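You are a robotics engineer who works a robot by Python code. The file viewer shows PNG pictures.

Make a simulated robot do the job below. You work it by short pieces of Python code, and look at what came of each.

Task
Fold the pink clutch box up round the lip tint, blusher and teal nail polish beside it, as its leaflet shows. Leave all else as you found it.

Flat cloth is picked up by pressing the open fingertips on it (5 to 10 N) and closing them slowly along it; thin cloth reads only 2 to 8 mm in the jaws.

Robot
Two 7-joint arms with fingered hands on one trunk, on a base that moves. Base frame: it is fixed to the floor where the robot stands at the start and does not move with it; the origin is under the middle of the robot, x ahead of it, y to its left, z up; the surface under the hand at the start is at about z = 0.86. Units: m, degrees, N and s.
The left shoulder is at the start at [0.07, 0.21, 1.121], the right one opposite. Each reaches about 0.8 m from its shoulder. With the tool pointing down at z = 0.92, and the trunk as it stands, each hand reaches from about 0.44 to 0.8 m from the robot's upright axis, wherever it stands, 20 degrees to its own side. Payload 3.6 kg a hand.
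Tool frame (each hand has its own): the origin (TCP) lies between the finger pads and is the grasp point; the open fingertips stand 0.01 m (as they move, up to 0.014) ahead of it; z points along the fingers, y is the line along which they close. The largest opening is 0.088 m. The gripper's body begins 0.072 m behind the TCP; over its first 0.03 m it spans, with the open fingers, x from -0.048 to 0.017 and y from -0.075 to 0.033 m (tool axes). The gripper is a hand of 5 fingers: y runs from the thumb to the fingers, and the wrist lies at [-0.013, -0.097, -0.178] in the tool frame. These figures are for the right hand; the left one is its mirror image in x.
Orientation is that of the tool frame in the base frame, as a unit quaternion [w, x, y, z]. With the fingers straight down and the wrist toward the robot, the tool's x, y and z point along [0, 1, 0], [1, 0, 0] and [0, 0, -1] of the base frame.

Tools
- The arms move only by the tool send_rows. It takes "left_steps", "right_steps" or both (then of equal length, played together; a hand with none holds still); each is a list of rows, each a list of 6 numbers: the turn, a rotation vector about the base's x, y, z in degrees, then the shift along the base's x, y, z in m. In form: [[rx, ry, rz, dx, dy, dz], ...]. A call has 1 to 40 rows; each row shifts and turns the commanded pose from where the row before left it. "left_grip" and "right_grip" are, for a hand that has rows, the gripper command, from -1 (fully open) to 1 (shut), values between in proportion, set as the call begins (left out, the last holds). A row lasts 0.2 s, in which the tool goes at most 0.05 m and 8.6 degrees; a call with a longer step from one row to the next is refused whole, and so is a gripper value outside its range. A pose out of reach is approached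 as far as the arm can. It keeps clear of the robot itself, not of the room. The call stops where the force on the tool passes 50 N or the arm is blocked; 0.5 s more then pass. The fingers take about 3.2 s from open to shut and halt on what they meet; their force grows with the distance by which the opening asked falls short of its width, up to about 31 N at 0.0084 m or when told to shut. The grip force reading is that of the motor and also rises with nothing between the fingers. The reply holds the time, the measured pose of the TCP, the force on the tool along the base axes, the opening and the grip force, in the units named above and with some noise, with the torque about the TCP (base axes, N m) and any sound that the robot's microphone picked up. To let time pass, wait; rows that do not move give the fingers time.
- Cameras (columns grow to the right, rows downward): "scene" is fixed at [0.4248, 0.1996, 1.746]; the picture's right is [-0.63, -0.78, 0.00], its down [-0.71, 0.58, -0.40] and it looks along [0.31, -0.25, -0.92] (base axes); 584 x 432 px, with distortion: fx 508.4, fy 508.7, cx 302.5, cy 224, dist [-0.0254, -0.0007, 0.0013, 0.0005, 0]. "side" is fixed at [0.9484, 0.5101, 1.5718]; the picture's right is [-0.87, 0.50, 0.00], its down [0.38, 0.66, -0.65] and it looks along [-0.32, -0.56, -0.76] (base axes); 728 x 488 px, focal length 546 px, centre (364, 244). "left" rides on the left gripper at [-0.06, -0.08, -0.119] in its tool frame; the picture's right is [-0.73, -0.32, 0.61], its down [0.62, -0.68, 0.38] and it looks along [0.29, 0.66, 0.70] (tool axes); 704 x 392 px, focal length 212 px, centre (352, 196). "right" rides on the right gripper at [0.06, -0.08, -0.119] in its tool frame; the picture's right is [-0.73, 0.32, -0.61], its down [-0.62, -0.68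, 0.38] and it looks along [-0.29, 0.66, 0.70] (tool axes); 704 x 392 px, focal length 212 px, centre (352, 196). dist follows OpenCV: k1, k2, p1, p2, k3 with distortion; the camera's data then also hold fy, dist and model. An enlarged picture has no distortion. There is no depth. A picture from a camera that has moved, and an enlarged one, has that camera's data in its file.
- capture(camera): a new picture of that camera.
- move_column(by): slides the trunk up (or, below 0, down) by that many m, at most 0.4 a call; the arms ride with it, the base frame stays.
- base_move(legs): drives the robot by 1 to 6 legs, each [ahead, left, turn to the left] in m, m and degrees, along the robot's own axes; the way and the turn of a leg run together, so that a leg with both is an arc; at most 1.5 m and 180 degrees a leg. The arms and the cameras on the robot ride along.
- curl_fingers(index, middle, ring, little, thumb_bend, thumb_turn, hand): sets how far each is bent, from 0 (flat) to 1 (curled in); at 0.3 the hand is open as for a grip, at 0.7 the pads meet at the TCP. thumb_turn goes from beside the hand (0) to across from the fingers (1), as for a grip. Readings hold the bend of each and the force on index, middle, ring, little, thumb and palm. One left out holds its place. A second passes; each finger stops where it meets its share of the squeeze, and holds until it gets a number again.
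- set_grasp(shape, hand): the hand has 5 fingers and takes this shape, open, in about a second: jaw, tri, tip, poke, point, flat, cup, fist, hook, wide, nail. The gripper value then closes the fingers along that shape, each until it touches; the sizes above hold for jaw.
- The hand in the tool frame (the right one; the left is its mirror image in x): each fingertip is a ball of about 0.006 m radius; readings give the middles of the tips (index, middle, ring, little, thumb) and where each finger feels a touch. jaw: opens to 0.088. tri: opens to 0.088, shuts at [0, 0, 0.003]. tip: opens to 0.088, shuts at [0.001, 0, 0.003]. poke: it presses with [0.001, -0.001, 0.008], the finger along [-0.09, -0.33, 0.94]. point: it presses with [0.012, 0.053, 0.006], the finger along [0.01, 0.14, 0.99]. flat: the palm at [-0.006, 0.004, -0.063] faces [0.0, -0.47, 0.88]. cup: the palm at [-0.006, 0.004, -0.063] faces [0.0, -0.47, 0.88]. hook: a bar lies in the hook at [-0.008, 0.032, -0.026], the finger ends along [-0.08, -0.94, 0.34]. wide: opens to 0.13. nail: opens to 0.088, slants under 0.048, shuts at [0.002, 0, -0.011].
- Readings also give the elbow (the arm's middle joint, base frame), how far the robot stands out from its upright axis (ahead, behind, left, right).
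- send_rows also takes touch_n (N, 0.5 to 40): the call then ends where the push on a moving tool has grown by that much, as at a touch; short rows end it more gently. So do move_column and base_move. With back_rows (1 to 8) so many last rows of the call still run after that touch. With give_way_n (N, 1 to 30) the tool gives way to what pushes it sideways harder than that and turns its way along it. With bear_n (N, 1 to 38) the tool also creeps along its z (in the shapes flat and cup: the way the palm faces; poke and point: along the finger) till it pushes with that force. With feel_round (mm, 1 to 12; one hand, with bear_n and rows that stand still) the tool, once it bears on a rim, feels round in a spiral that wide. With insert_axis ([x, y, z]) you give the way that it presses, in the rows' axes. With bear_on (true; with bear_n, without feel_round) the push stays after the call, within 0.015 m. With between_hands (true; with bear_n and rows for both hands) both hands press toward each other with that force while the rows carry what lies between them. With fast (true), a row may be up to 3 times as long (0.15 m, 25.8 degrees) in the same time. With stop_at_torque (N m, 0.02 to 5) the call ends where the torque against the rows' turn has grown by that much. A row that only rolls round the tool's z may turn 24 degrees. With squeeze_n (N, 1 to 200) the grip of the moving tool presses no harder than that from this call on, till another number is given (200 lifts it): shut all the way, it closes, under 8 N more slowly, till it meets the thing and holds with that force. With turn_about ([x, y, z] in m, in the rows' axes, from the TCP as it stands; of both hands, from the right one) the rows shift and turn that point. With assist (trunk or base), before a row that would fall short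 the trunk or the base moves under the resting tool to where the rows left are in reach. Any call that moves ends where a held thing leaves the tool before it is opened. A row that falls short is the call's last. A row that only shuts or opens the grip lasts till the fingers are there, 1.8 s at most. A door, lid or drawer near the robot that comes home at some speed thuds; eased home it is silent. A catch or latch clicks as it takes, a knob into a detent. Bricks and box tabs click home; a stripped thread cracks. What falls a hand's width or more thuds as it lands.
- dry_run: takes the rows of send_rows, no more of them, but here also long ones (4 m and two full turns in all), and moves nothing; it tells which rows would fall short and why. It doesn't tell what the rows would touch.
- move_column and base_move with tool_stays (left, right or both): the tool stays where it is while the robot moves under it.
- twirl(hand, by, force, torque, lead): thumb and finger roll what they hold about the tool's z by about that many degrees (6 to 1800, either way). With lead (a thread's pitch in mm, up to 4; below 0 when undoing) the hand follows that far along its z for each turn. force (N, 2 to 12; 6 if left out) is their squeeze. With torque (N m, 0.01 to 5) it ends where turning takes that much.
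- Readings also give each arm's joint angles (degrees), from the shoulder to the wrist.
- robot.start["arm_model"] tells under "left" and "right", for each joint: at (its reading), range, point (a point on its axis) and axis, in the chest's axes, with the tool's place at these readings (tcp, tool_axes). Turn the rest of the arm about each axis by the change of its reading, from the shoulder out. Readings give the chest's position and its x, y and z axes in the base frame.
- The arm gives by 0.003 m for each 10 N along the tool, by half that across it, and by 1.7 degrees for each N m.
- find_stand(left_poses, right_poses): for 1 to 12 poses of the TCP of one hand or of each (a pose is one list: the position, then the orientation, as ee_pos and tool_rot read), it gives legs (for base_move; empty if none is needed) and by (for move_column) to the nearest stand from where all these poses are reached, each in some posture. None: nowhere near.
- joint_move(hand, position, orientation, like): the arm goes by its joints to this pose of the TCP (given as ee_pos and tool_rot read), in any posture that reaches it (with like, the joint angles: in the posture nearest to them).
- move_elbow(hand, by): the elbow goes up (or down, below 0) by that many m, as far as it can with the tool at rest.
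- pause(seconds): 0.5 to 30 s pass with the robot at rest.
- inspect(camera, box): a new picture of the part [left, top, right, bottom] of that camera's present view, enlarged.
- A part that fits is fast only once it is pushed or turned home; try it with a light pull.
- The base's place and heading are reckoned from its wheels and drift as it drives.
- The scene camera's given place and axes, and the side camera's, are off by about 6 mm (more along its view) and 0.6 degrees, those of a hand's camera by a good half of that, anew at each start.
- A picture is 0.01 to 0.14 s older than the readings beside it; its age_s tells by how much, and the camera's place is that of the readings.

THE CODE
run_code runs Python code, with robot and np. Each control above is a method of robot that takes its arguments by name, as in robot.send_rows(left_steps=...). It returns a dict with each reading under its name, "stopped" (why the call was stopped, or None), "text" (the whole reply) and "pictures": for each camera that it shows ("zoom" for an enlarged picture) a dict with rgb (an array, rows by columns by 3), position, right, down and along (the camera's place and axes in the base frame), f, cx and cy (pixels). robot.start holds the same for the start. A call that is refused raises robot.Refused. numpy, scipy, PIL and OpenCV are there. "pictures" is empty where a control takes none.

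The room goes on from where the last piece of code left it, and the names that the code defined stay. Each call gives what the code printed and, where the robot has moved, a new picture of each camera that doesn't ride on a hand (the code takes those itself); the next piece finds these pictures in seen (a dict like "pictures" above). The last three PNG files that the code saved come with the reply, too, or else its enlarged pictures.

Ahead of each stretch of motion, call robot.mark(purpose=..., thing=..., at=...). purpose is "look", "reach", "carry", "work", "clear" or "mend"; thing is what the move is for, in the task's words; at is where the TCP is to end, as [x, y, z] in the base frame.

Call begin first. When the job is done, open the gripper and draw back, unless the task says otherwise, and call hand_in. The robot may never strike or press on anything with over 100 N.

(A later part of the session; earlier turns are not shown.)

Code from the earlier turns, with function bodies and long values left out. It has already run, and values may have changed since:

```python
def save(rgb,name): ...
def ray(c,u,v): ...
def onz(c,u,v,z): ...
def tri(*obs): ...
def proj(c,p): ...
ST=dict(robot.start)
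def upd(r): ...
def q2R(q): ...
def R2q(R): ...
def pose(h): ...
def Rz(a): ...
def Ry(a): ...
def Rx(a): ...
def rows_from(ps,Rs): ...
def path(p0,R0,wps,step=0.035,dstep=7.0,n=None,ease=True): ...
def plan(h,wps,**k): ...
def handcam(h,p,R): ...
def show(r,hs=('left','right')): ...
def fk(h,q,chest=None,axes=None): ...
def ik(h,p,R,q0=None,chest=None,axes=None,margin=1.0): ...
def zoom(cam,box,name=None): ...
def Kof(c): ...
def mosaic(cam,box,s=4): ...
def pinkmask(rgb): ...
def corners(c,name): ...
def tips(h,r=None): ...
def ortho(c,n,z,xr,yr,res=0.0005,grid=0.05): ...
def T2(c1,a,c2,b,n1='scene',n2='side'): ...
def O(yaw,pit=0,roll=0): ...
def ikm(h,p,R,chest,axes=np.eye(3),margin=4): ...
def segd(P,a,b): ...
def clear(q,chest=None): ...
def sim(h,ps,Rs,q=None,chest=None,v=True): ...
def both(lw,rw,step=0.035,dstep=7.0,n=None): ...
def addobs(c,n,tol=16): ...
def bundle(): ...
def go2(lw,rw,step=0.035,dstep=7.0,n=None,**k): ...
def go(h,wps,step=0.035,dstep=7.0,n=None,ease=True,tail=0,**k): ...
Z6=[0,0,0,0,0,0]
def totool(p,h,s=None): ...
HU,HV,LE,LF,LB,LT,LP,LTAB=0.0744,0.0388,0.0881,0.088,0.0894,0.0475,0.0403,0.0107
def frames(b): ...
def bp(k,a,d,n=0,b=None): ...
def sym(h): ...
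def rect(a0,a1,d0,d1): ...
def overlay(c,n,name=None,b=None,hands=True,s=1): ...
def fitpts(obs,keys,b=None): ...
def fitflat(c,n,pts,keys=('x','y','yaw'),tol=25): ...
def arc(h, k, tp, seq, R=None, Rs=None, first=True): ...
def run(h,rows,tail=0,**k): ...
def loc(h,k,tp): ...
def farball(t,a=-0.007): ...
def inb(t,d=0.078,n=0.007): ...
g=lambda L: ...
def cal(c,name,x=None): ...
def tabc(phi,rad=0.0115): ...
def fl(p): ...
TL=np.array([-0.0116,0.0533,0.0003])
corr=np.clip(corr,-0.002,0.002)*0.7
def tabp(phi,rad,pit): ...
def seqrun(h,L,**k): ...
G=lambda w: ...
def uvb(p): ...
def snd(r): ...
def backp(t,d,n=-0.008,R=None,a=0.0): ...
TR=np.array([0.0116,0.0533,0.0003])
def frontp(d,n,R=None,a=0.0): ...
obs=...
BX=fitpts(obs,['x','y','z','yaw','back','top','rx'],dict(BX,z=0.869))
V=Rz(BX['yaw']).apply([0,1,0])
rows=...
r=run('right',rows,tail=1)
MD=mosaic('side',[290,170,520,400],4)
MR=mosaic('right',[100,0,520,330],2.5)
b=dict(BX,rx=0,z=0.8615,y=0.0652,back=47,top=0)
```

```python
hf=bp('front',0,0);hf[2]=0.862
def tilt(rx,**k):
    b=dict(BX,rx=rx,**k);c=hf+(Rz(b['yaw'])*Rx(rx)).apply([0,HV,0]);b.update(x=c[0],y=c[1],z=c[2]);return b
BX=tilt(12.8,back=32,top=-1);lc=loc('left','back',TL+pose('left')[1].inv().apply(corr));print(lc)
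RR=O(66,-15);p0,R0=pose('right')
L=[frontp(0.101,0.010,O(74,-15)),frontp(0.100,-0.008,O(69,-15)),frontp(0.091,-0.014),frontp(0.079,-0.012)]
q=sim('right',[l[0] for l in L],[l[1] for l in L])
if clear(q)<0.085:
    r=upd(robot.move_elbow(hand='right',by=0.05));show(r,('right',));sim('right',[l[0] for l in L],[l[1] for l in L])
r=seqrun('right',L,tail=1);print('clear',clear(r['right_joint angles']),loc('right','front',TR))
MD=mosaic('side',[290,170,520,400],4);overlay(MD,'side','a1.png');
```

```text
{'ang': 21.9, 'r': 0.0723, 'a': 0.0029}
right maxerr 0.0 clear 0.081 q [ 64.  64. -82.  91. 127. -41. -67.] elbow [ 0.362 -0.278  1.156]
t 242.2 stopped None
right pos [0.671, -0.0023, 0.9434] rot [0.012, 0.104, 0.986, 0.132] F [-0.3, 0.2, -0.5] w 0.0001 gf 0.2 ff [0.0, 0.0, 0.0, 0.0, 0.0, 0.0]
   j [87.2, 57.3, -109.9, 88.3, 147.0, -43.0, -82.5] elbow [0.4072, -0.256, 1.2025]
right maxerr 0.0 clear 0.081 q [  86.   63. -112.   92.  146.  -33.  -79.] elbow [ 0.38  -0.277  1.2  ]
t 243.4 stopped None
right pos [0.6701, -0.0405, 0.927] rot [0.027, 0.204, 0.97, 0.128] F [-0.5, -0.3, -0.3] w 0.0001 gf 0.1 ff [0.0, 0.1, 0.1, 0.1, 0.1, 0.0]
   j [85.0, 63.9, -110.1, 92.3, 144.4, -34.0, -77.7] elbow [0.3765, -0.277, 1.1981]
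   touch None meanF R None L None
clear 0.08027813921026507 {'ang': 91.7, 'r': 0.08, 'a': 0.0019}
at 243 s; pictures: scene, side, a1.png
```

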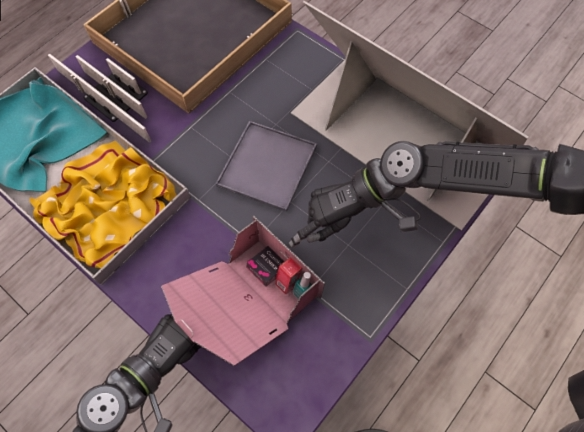

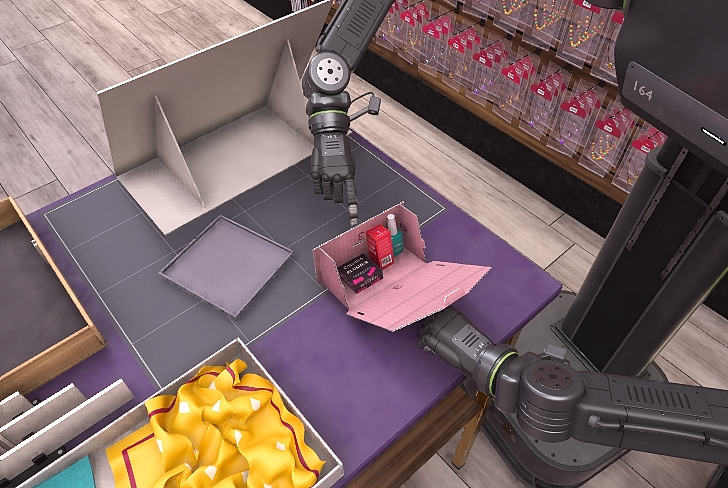

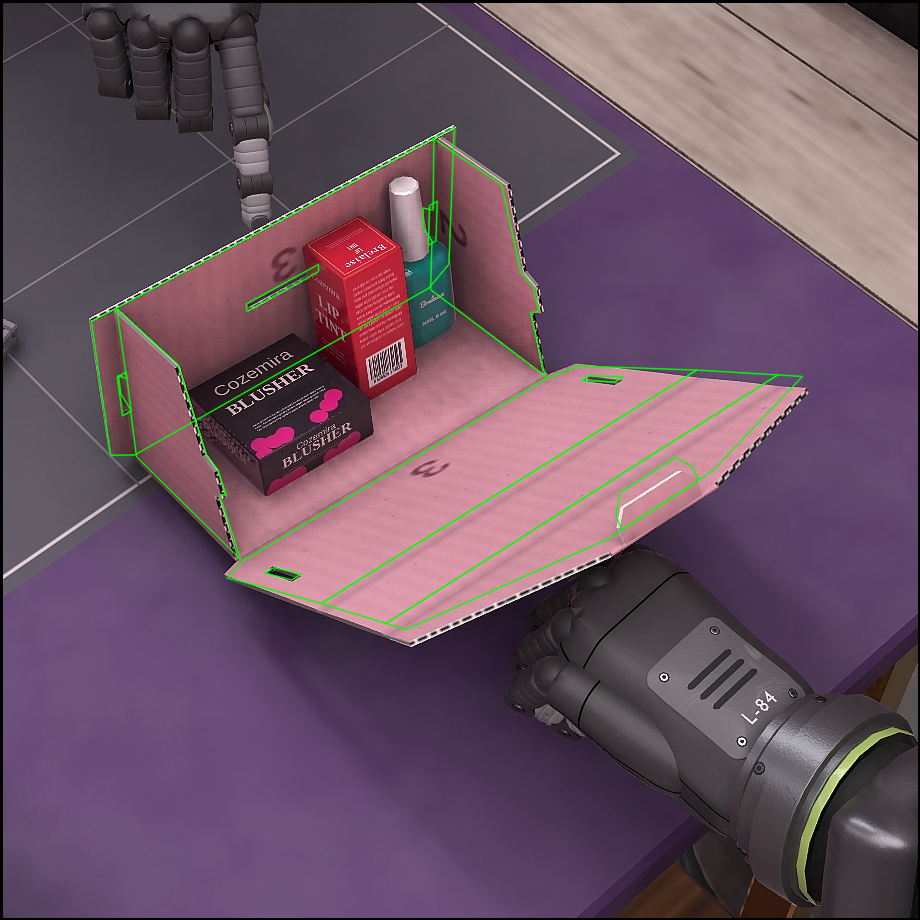

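```python
def run2(LL_,LR_,tail=0,**k):
    pl,Rl=pose('left');pr,Rr=pose('right')
    ra=rows_from([pl]+[l[0] for l in LL_],[Rl]+[l[1] for l in LL_])+[Z6]*tail;rb=rows_from([pr]+[l[0] for l in LR_],[Rr]+[l[1] for l in LR_])+[Z6]*tail
    t=robot.dry_run(left_steps=ra,right_steps=rb)['text']
    if 'fall short' in t: print(t);raise RuntimeError('short')
    r=upd(robot.send_rows(left_steps=ra,right_steps=rb,**k));show(r);print(snd(r),r.get('left_touch'),r.get('right_touch'),r.get('left_mean force'),r.get('right_mean force'));return r
RL=O(-77,-35);A_=[];B_=[]
for rx,bk,nl,nr in((12.8,32,-.0126,-.008),(10.5,35,-.012,-.007),(8,39,-.011,-.007),(5.5,43,-.010,-.007),(3,48,-.009,-.007),(1,53,-.008,-.0065),(0,59,-.008,-.006),(0,67,-.008,-.006),(0,75,-.008,-.006)):
    b=tilt(rx,back=bk)
    A_.append((bp('back',0.002,0.0712,nl,b)-RL.apply(TL)-corr,RL));B_.append((bp('front',0.002,0.079,nr,b)-RR.apply(TR),RR))
r=run2(A_,B_,tail=1)
BX=tilt(0,back=73,top=-2)
MD=mosaic('side',[290,170,520,400],4);overlay(MD,'side','a1.png');MR=mosaic('right',[100,0,520,330],2.5);overlay(MR,'right','a2.png');S1=zoom('scene',[180,205,345,350]);overlay(S1,'scene','a3.png');
```

```text
t 246.6 stopped None
left pos [0.6677, 0.1786, 0.8991] rot [0.298, 0.948, 0.109, 0.032] F [0.4, 1.4, -0.9] w 0.0 gf 0.0 ff [1.0, 0.0, 0.1, 0.2, 0.0, 0.0]
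   j [44.9, 33.0, -65.4, 85.7, 118.8, -32.1, -71.5] elbow [0.4206, 0.5526, 1.0373]
right pos [0.6664, -0.0178, 0.9274] rot [0.028, 0.21, 0.969, 0.129] F [0.7, -1.4, 0.9] w 0.0001 gf 0.0 ff [1.0, 0.1, 0.1, 0.1, 0.0, 0.1]
   j [85.9, 62.5, -111.3, 95.5, 141.5, -29.8, -73.0] elbow [0.3821, -0.2717, 1.1991]
[] [[-0.015, 0.0579, 0.0041], None, None, None, None] [[0.0163, 0.057, 0.0038], None, None, None, None] None None
at 247 s; pictures: scene, side, a1.png, a2.png, a3.png
```

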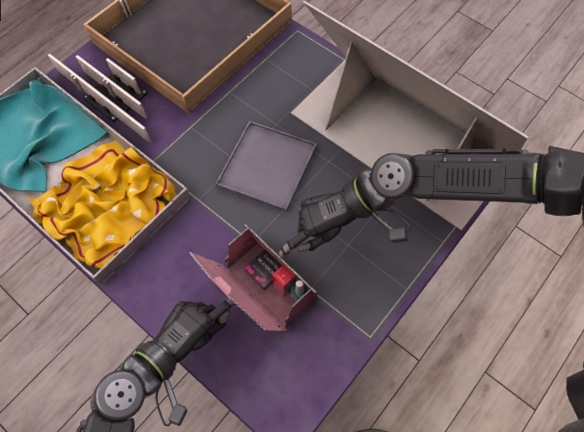

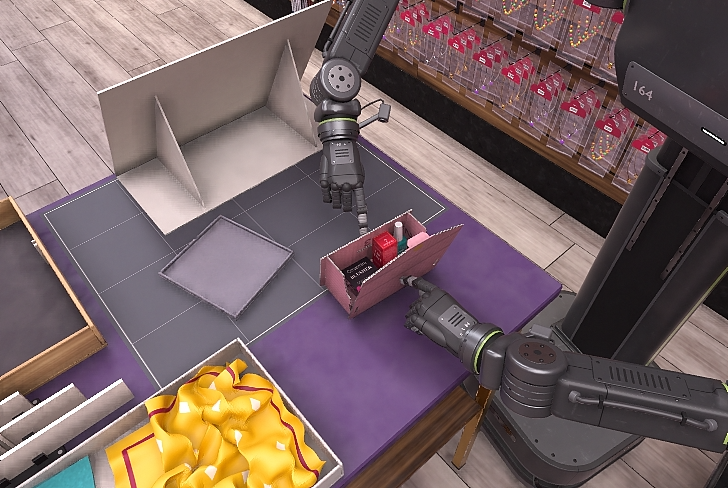

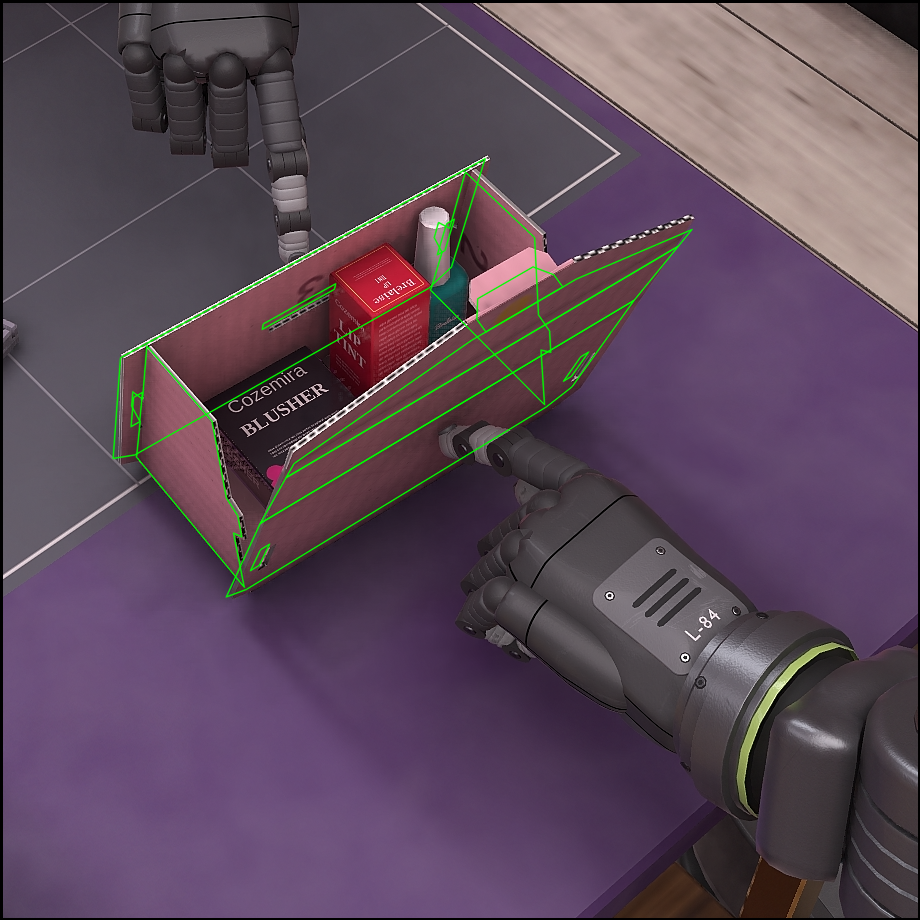

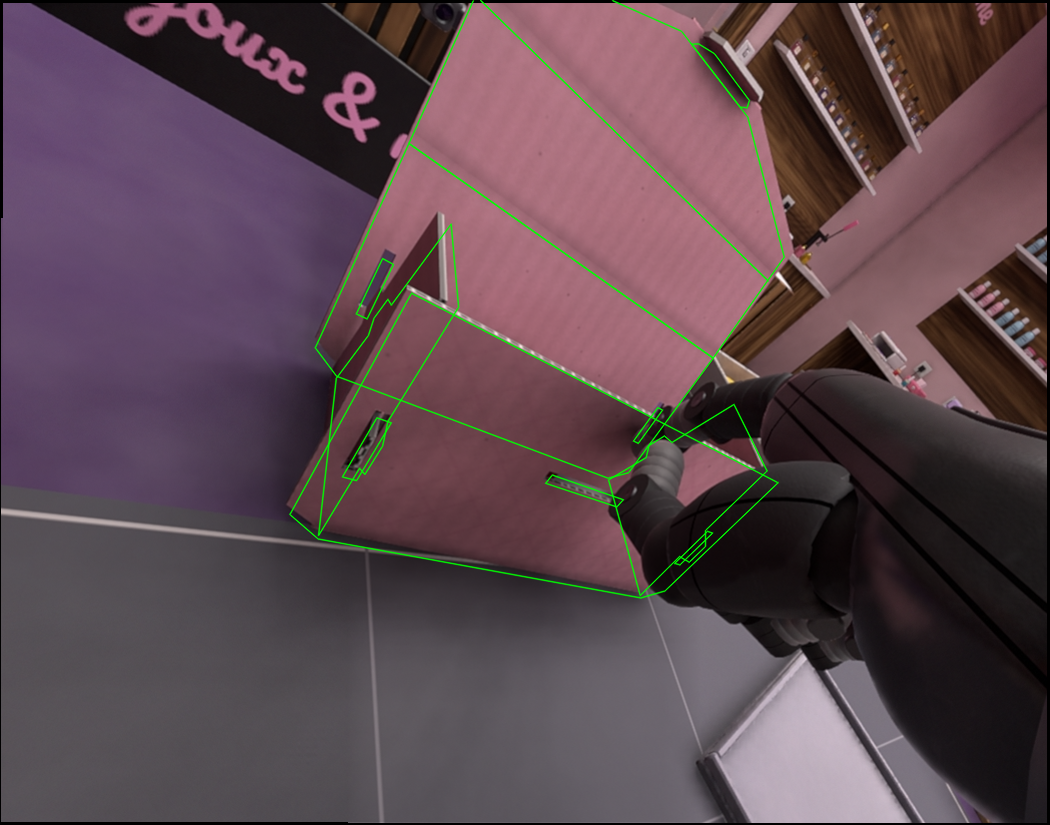

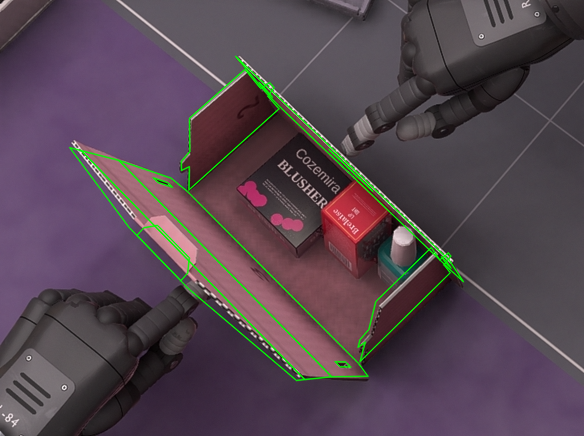

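```python
BX['y']+=0.001;BX['x']-=0.0005;BX['top']=1
robot.mark(purpose='work',thing='back panel of the pink clutch box',at=list(map(float,backp(103,0.07)[0])))
r=seqrun('left',[backp(t,0.069,-0.008,RL,0.002) for t in (81,87,92,96,99)],tail=2);print(snd(r),ST['right_finger forces'])
BX['back']=96
MD=mosaic('side',[290,170,480,350],5);overlay(MD,'side','a1.png');save(MD['rgb'],'a2.png');S1=zoom('scene',[200,205,345,350],'a3.png')
```

```text
t 248.4 stopped None
left pos [0.6716, 0.1472, 0.9023] rot [0.297, 0.948, 0.107, 0.034] F [0.2, 0.7, -0.9] w 0.0808 gf 0.1 ff [0.9, 0.0, 0.0, 0.0, 0.1, 0.1]
   j [47.8, 29.1, -68.9, 83.5, 117.4, -29.3, -69.2] elbow [0.4363, 0.5338, 1.0405]
   touch [[-0.0148, 0.057, 0.0036], None, None, None, None] meanF R [0.0, -1.1, -0.05] L [0.39, 1.07, -0.02]
['heard: click, click'] [1.0, 0.1, 0.0, 0.0, 0.0, 0.1]
at 248 s; pictures: scene, side, a1.png, a2.png, a3.png
```

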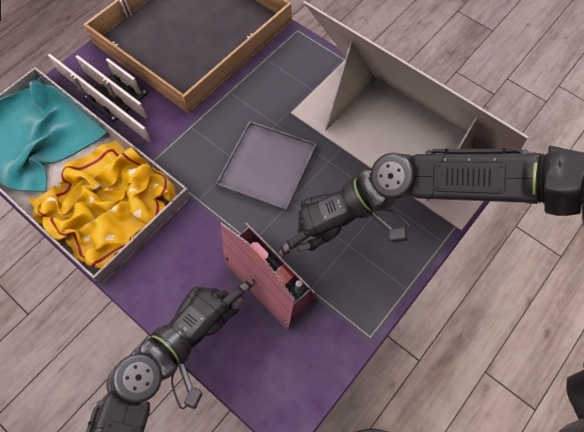

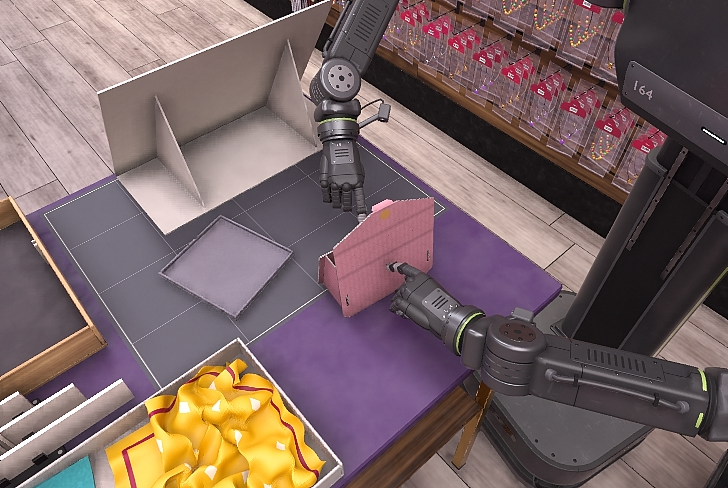

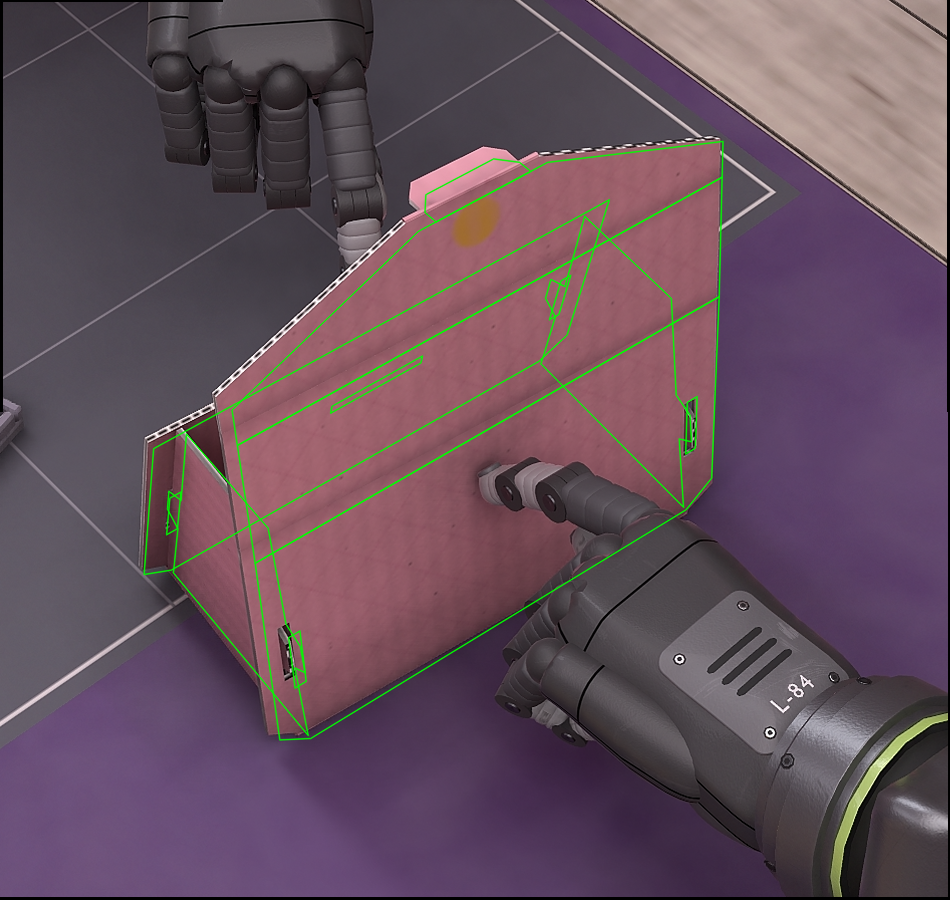

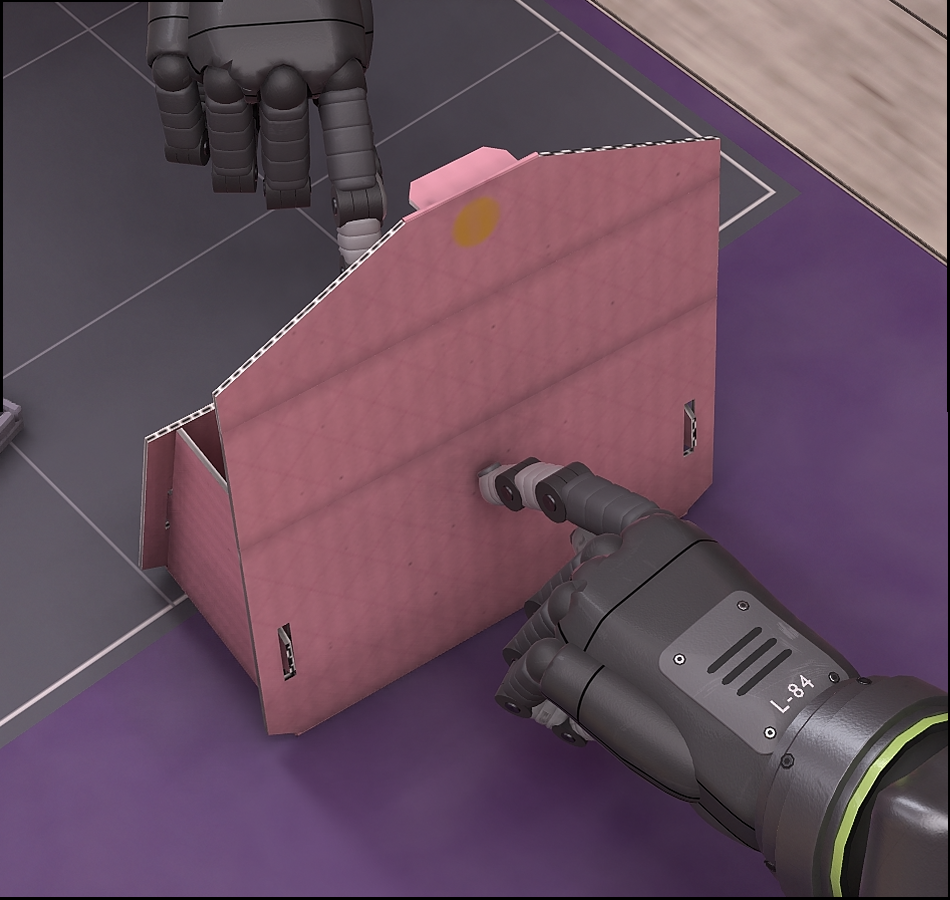

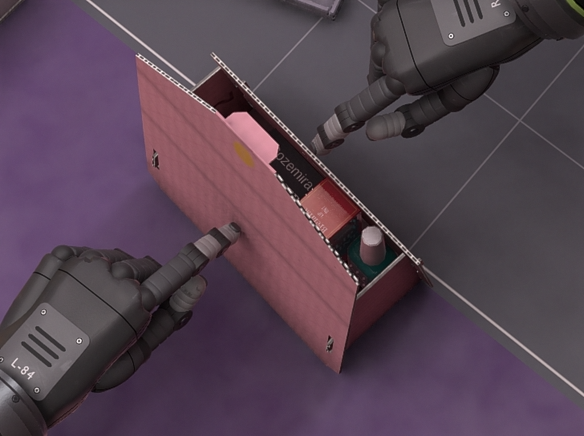

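```python
r=run('left',[[0,0,0,*map(float,-V*0.002+[0,0,-0.0005])]]*2,tail=1);print(snd(r),ST['right_finger forces'])
MD=mosaic('side',[290,170,480,350],5);MS=mosaic('scene',[200,205,345,350],5)
BX=fitpts([(MD,'side',('flap',.085,.0135,-.0015),(216,397)),(MD,'side',('flap',-.085,.0135,-.0015),(720,140)),(MD,'side',('back',.085,.008,-.0015),(271,735)),(MD,'side',('back',-.085,.008,-.0015),(713,484)),(MD,'side',('front',.085,LF,0),(147,441)),
(S1,'scene',('flap',.085,.0135,-.0015),(136,56)),(S1,'scene',('back',-.085,.008,-.0015),(340,373)),(S1,'scene',('front',.085,LF,0),(211,54))],['x','y','yaw','back','top','rx'])
overlay(MD,'side','a1.png');overlay(MS,'scene','a2.png');
```

```text
t 249.6 stopped None
left pos [0.6741, 0.1446, 0.9004] rot [0.299, 0.947, 0.107, 0.034] F [0.3, 4.3, 1.5] w 0.0808 gf 0.1 ff [3.9, 0.1, 0.1, 0.1, 0.1, 0.1]
   j [47.6, 28.2, -68.5, 82.6, 117.6, -29.5, -69.7] elbow [0.4389, 0.527, 1.0384]
   touch [[-0.0157, 0.0574, 0.0045], None, None, None, None] meanF R None L None
[] [3.2, 0.0, 0.0, 0.1, 0.1, 0.0]
{'x': 0.6728, 'y': 0.0645, 'yaw': 4.053, 'back': 98.2189, 'top': -0.8128, 'rx': -0.1693} res [ 1.1  0.2 -2.1  0.4 -0.2 -0.3 -0.8 -1.   0.8 -2.1 -0.1  1.2 -3.4  1.4
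 -1.1  0. ]
at 250 s; pictures: scene, side, a1.png, a2.png
```

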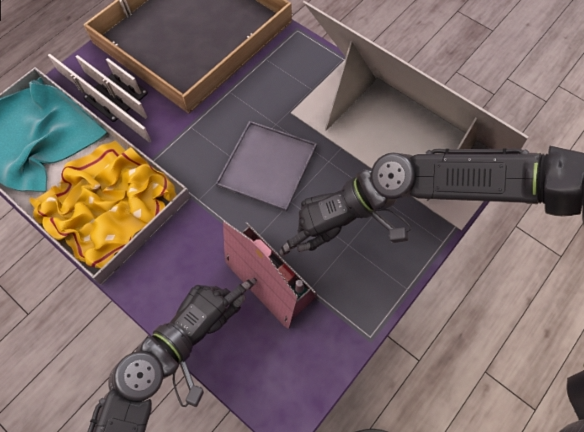

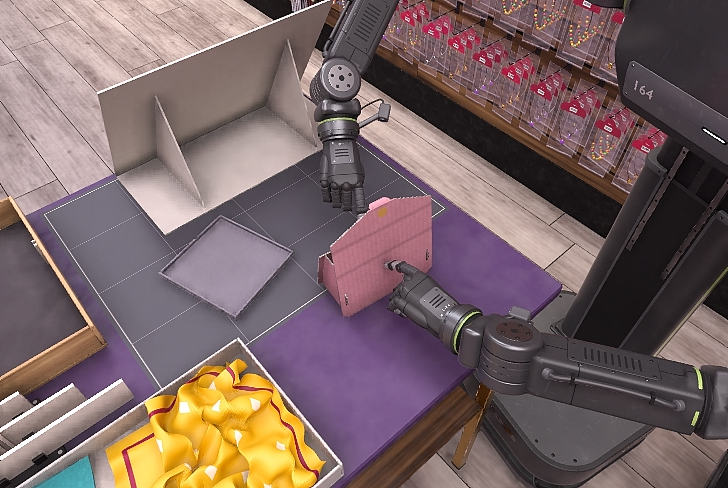

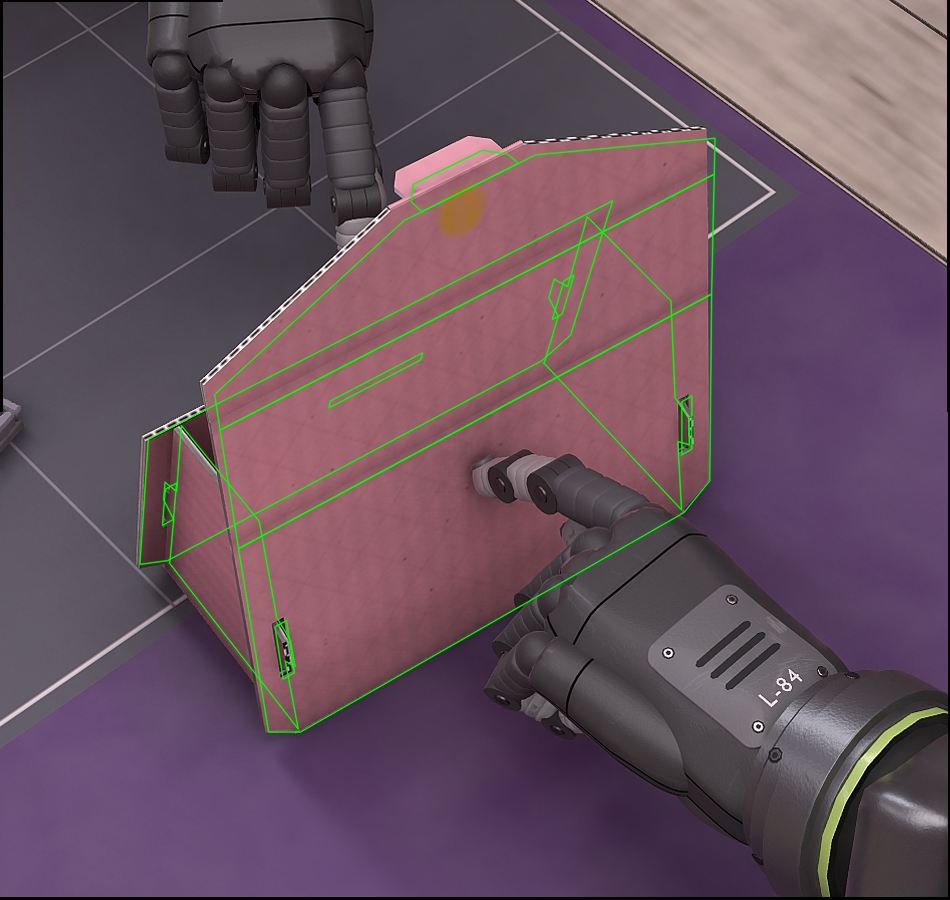

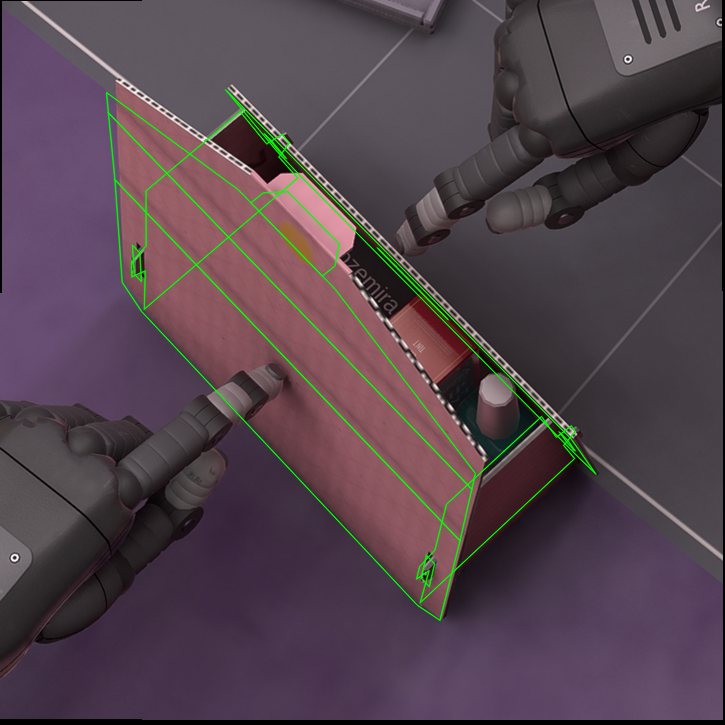

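```python
BX=fitpts([(MD,'side',('flap',.085,.0135,-.0015),(204,384)),(MD,'side',('flap',-.085,.0135,-.0015),(706,131)),(MD,'side',('back',.085,.008,-.0015),(268,730)),(MD,'side',('back',-.085,.008,-.0015),(710,480)),(MD,'side',('front',.085,LF,0),(144,440)),
(MS,'scene',('flap',.085,.0135,-.0015),(115,82)),(MS,'scene',('flap',-.085,.0135,-.0015),(483,463)),(MS,'scene',('back',-.085,.008,-.0015),(440,620)),(MS,'scene',('front',.085,LF,0),(226,89))],['x','y','yaw','back','top'],dict(BX,rx=0))
V=Rz(BX['yaw']).apply([0,1,0]);U=Rz(BX['yaw']).apply([1,0,0])
def topp(t,s,n=-0.0075,pit=None,a=0.0):
    R=O(-79,np.interp(t,[0,80],[-35,-8]) if pit is None else pit)
    return bp('top',a,s,n,dict(BX,top=t))-R.apply(TL)-corr,R
robot.mark(purpose='work',thing='top panel of the pink clutch box',at=list(map(float,topp(79,0.034)[0])))
p0,R0=pose('left');pr,Rr=pose('right')
L=[(p0+V*0.009+[0,0,0.002],R0),topp(0,0.01,-0.014),topp(0,0.039,-0.012),topp(2,0.040),topp(9,0.0392),topp(17,0.0384),topp(24,0.0376),topp(30,0.037)]
tr=pr+Rr.apply(TR)
Rs=[O(66,np.interp(i,[0,6],[-16,-27])) for i in range(8)];B_=[(tr-R.apply(TR),R) for R in Rs]
sim('right',[b[0] for b in B_],Rs)
r=run2(L,B_,tail=1)
BX['top']=27
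MD=mosaic('side',[290,170,480,350],5);MS=mosaic('scene',[200,205,345,350],5);overlay(MD,'side','a1.png');overlay(MS,'scene','a2.png');MR=mosaic('right',[100,0,520,330],2.5);overlay(MR,'right','a3.png');
```

```text
{'x': 0.6731, 'y': 0.0639, 'yaw': 4.0449, 'back': 101.3133, 'top': -4.1134} res [ 0.9  1.7 -1.5  0.  -0.2  2.2 -0.7  0.8  1.2 -2.7  0.9  1.7  1.5  0.2
 -1.9 -0.4  1.  -1.7]
right maxerr 0.0 clear 0.087 q [ 69.  63. -96.  90. 159. -33. -96.] elbow [ 0.369 -0.275  1.159]
t 252.0 stopped None
left pos [0.6748, 0.1157, 0.9618] rot [0.217, 0.971, 0.094, 0.023] F [0.0, 2.9, 1.9] w 0.0808 gf 0.1 ff [3.3, 0.0, 0.0, 0.0, 0.0, 0.0]
   j [68.2, 27.1, -84.3, 88.0, 105.1, -28.2, -40.0] elbow [0.4884, 0.5222, 1.1165]
right pos [0.6676, -0.0151, 0.9177] rot [0.048, 0.205, 0.951, 0.226] F [0.9, -2.7, -1.3] w 0.0001 gf 0.0 ff [2.6, 0.1, 0.1, 0.1, 0.0, 0.0]
   j [62.4, 64.1, -87.5, 91.2, 152.1, -33.6, -90.6] elbow [0.3586, -0.2752, 1.1497]
[] [[-0.0134, 0.0584, 0.0045], None, None, None, None] [[0.0166, 0.0561, 0.0054], None, None, None, None] None None
at 252 s; pictures: scene, side, a1.png, a2.png, a3.png
```

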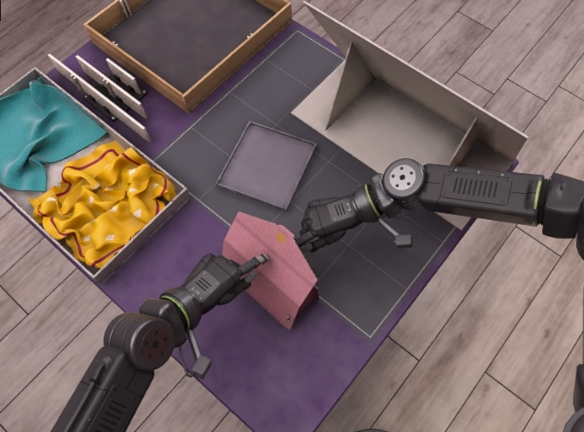

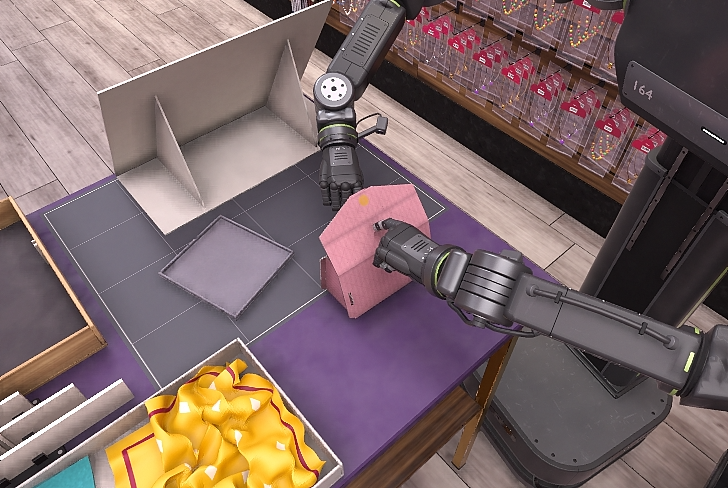

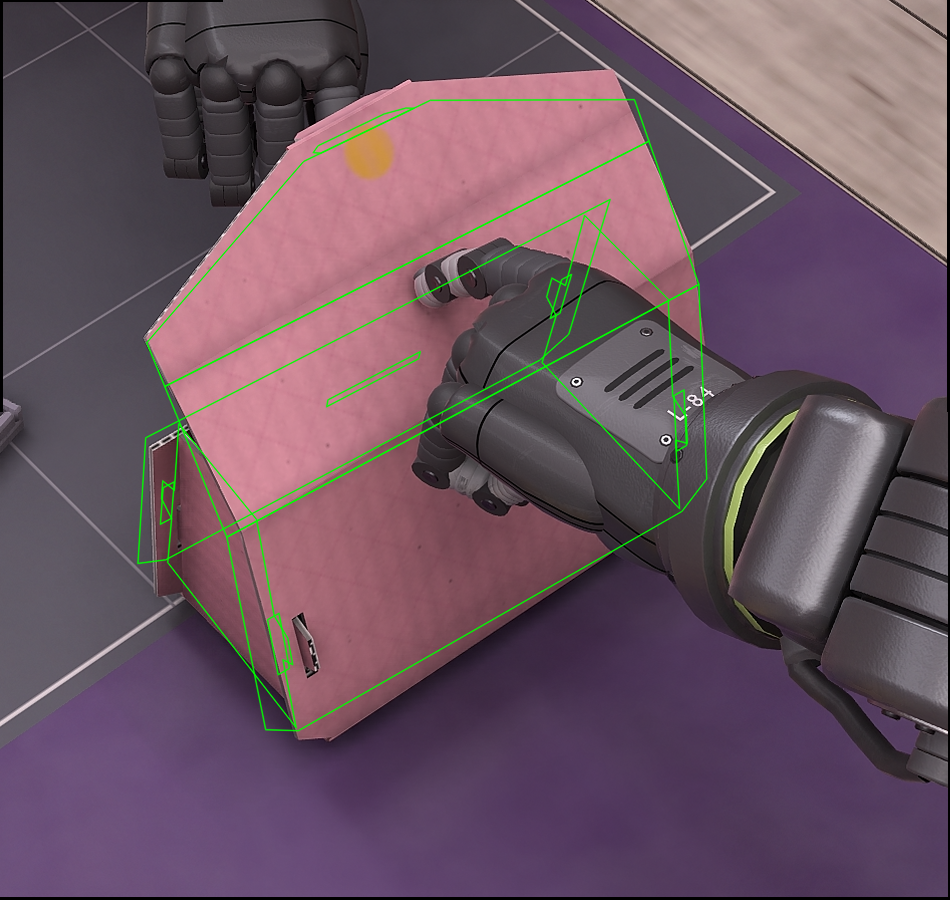

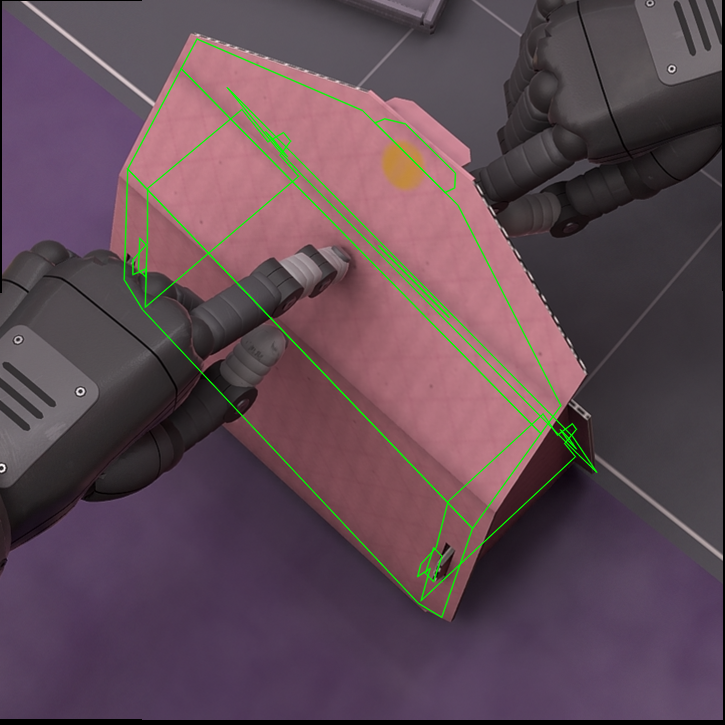

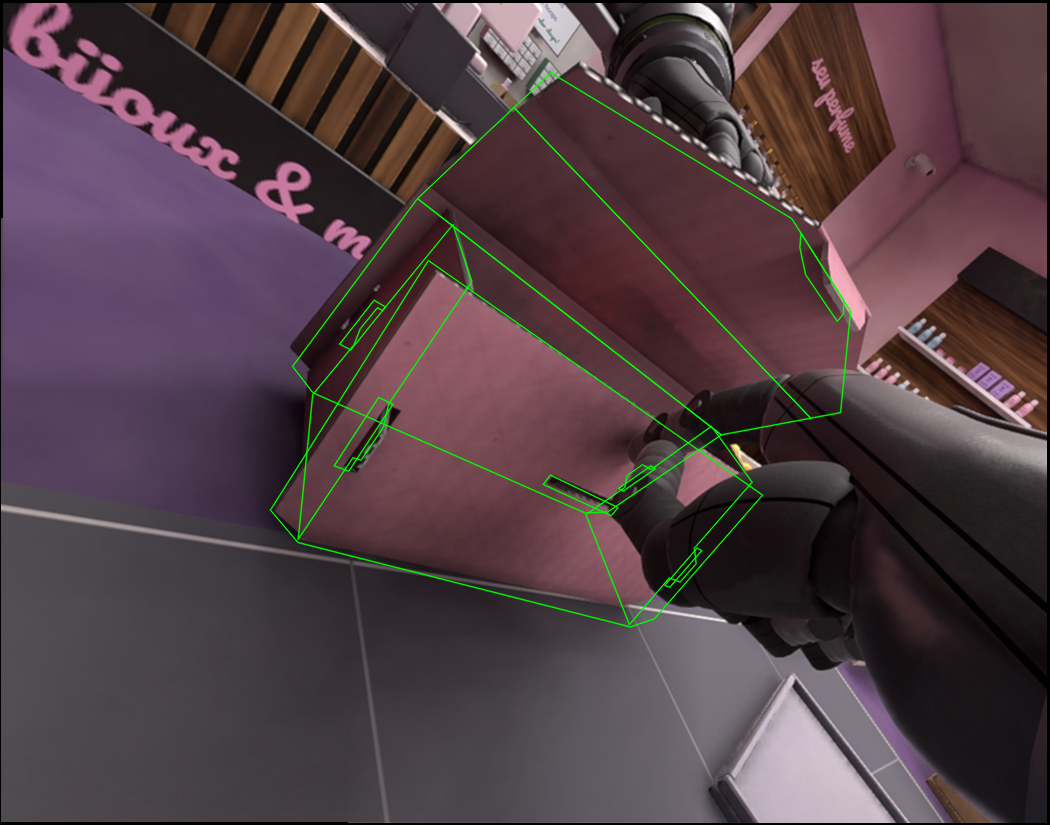

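```python
obs=[(MD,'side',('flap',.085,.0135,-.0015),(146,339)),(MD,'side',('flap',-.085,.0135,-.0015),(613,71)),(MD,'side',('back',.085,.008,-.0015),(301,739)),(MD,'side',('front',.085,LF,0),(152,449)),(MD,'side',('front',.085,.008,0),(160,595)),(MD,'side',('flap',-.0218,LP+.001,-.0015),(410,81)),
(MS,'scene',('flap',.085,.0135,-.0015),(191,35)),(MS,'scene',('flap',-.085,.0135,-.0015),(585,371)),(MS,'scene',('back',-.085,.008,-.0015),(450,621)),(MS,'scene',('front',-.085,LF,0),(589,417)),(MS,'scene',('top',.085,0,-.001),(120,177)),(MS,'scene',('top',-.085,0,-.001),(493,513)),
(MR,'right',('front',-.085,LF,-.0015),(437,273)),(MR,'right',('flap',-.085,.0135,0),(579,66)),(MR,'right',('back',-.085,.008,0),(291,349))]
BX=fitpts(obs,['x','y','z','yaw','rx','top'],dict(BX,back=100.3,rx=5,z=0.865))
overlay(MD,'side','a1.png');overlay(MS,'scene','a2.png')
print(bp('front',0,0),loc('left','top',TL),loc('right','front',TR),uvb(tips('left')[0]),uvb(tips('right')[0]))
```

```text
{'x': 0.6709, 'y': 0.0707, 'z': 0.8661, 'yaw': 8.3684, 'rx': 6.4293, 'top': 26.094} res [ 3.5 -1.  -0.8 -1.5  1.9 -0.6 -1.5 -4.2 -3.9 -2.9 -0.8 -3.5 -2.1  2.3
 -1.3  5.9 -2.8  1.3  0.7 -2.4 -2.9  0.3  0.7 -0.3  1.9  4.2 -2.5  3.9
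 -0.6 -5.3]
[0.6765 0.0326 0.8618] {'ang': 15.5, 'r': 0.0332, 'a': 0.001} {'ang': 96.9, 'r': 0.0796, 'a': 0.0003} [0.0009 0.0096 0.1177] [-0.0009 -0.0307  0.078 ]
at 252 s; pictures: a1.png, a2.png
```

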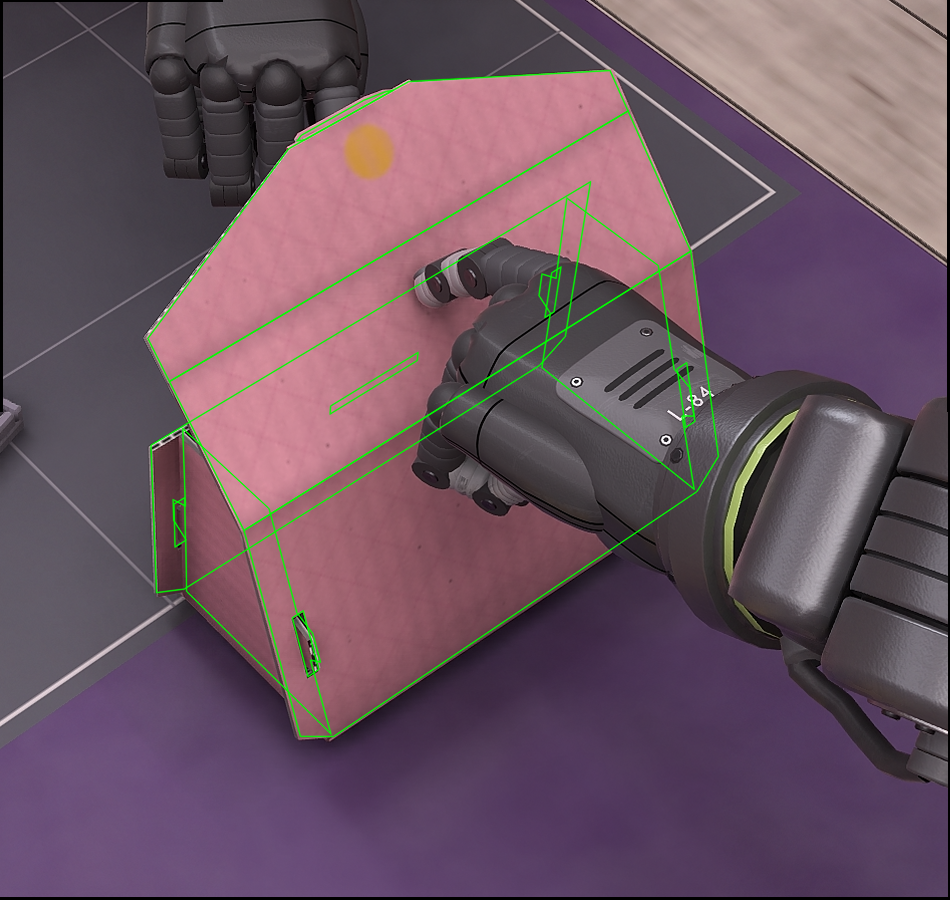

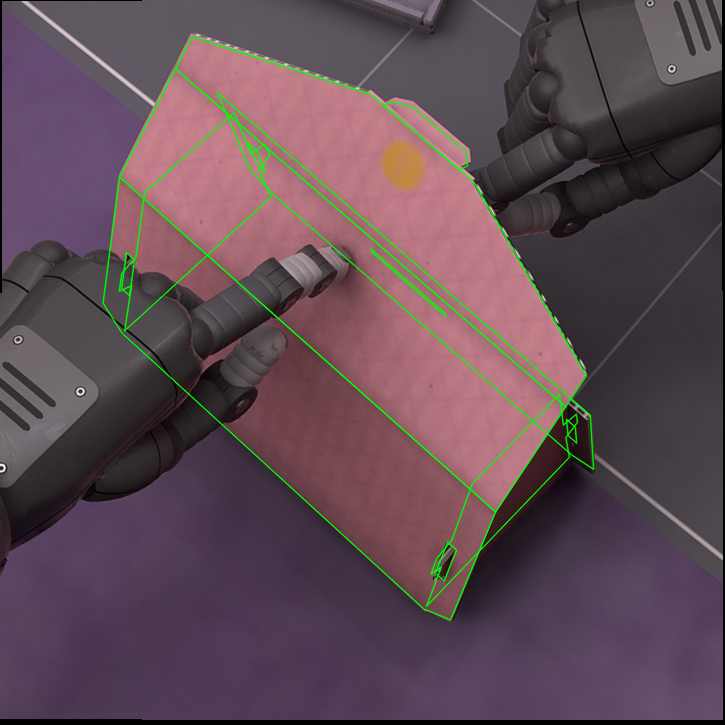

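```python
hf=bp('front',0,0);hf[2]=0.8615;V=Rz(BX['yaw']).apply([0,1,0]);U=Rz(BX['yaw']).apply([1,0,0])
pl,Rl=pose('left');pr,Rr=pose('right')
def inpanel(k,p,b=None):
    o,A,D,N=frames(BX if b is None else b)[k];return np.array([(p-o)@A,(p-o)@D,(p-o)@N])
cl=inpanel('top',pl+Rl.apply(TL));cr=inpanel('front',pr+Rr.apply(TR));print(cl,cr)
A_=[];B_=[]
for rx,tp,ds,pit in((4.5,30,-0.0007,-23),(2.2,35,-0.0014,-21),(0,40,-0.002,-19)):
    b=tilt(rx,top=tp);R=O(-79,pit)
    A_.append((bp('top',cl[0],cl[1]+ds,cl[2],b)-R.apply(TL),R));B_.append((bp('front',cr[0],cr[1],cr[2]-0.001*(6.4-rx)/3,b)-Rr.apply(TR),Rr))
r=run2(A_,B_,tail=2)
BX=tilt(0,top=40)
MD=mosaic('side',[290,170,480,350],5);overlay(MD,'side','a1.png');MR=mosaic('right',[100,0,520,330],2.5);overlay(MR,'right','a3.png');
```

```text
[ 0.001   0.0327 -0.0061] [ 0.0003  0.0795 -0.0048]
t 253.6 stopped None
left pos [0.674, 0.1267, 0.9562] rot [0.165, 0.981, 0.096, 0.015] F [-0.8, -0.4, 3.1] w 0.0808 gf 0.1 ff [3.1, 0.0, 0.0, 0.0, 0.0, 0.1]
   j [72.4, 26.9, -88.2, 88.1, 101.8, -31.3, -33.2] elbow [0.4969, 0.5189, 1.136]
right pos [0.667, -0.0083, 0.9167] rot [0.048, 0.203, 0.951, 0.228] F [-0.5, -3.0, 1.0] w 0.0001 gf 0.0 ff [2.5, 0.0, 0.0, 0.1, 0.0, 0.1]
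   j [57.6, 63.5, -81.2, 92.0, 146.5, -33.7, -86.5] elbow [0.3566, -0.276, 1.1348]
[] [[-0.0113, 0.0577, 0.0029], None, None, None, None] [[0.0158, 0.0591, 0.0041], None, None, None, None] [0.1, 1.17, 2.76] [-0.42, -1.85, 0.62]
at 254 s; pictures: scene, side, a1.png, a3.png
```

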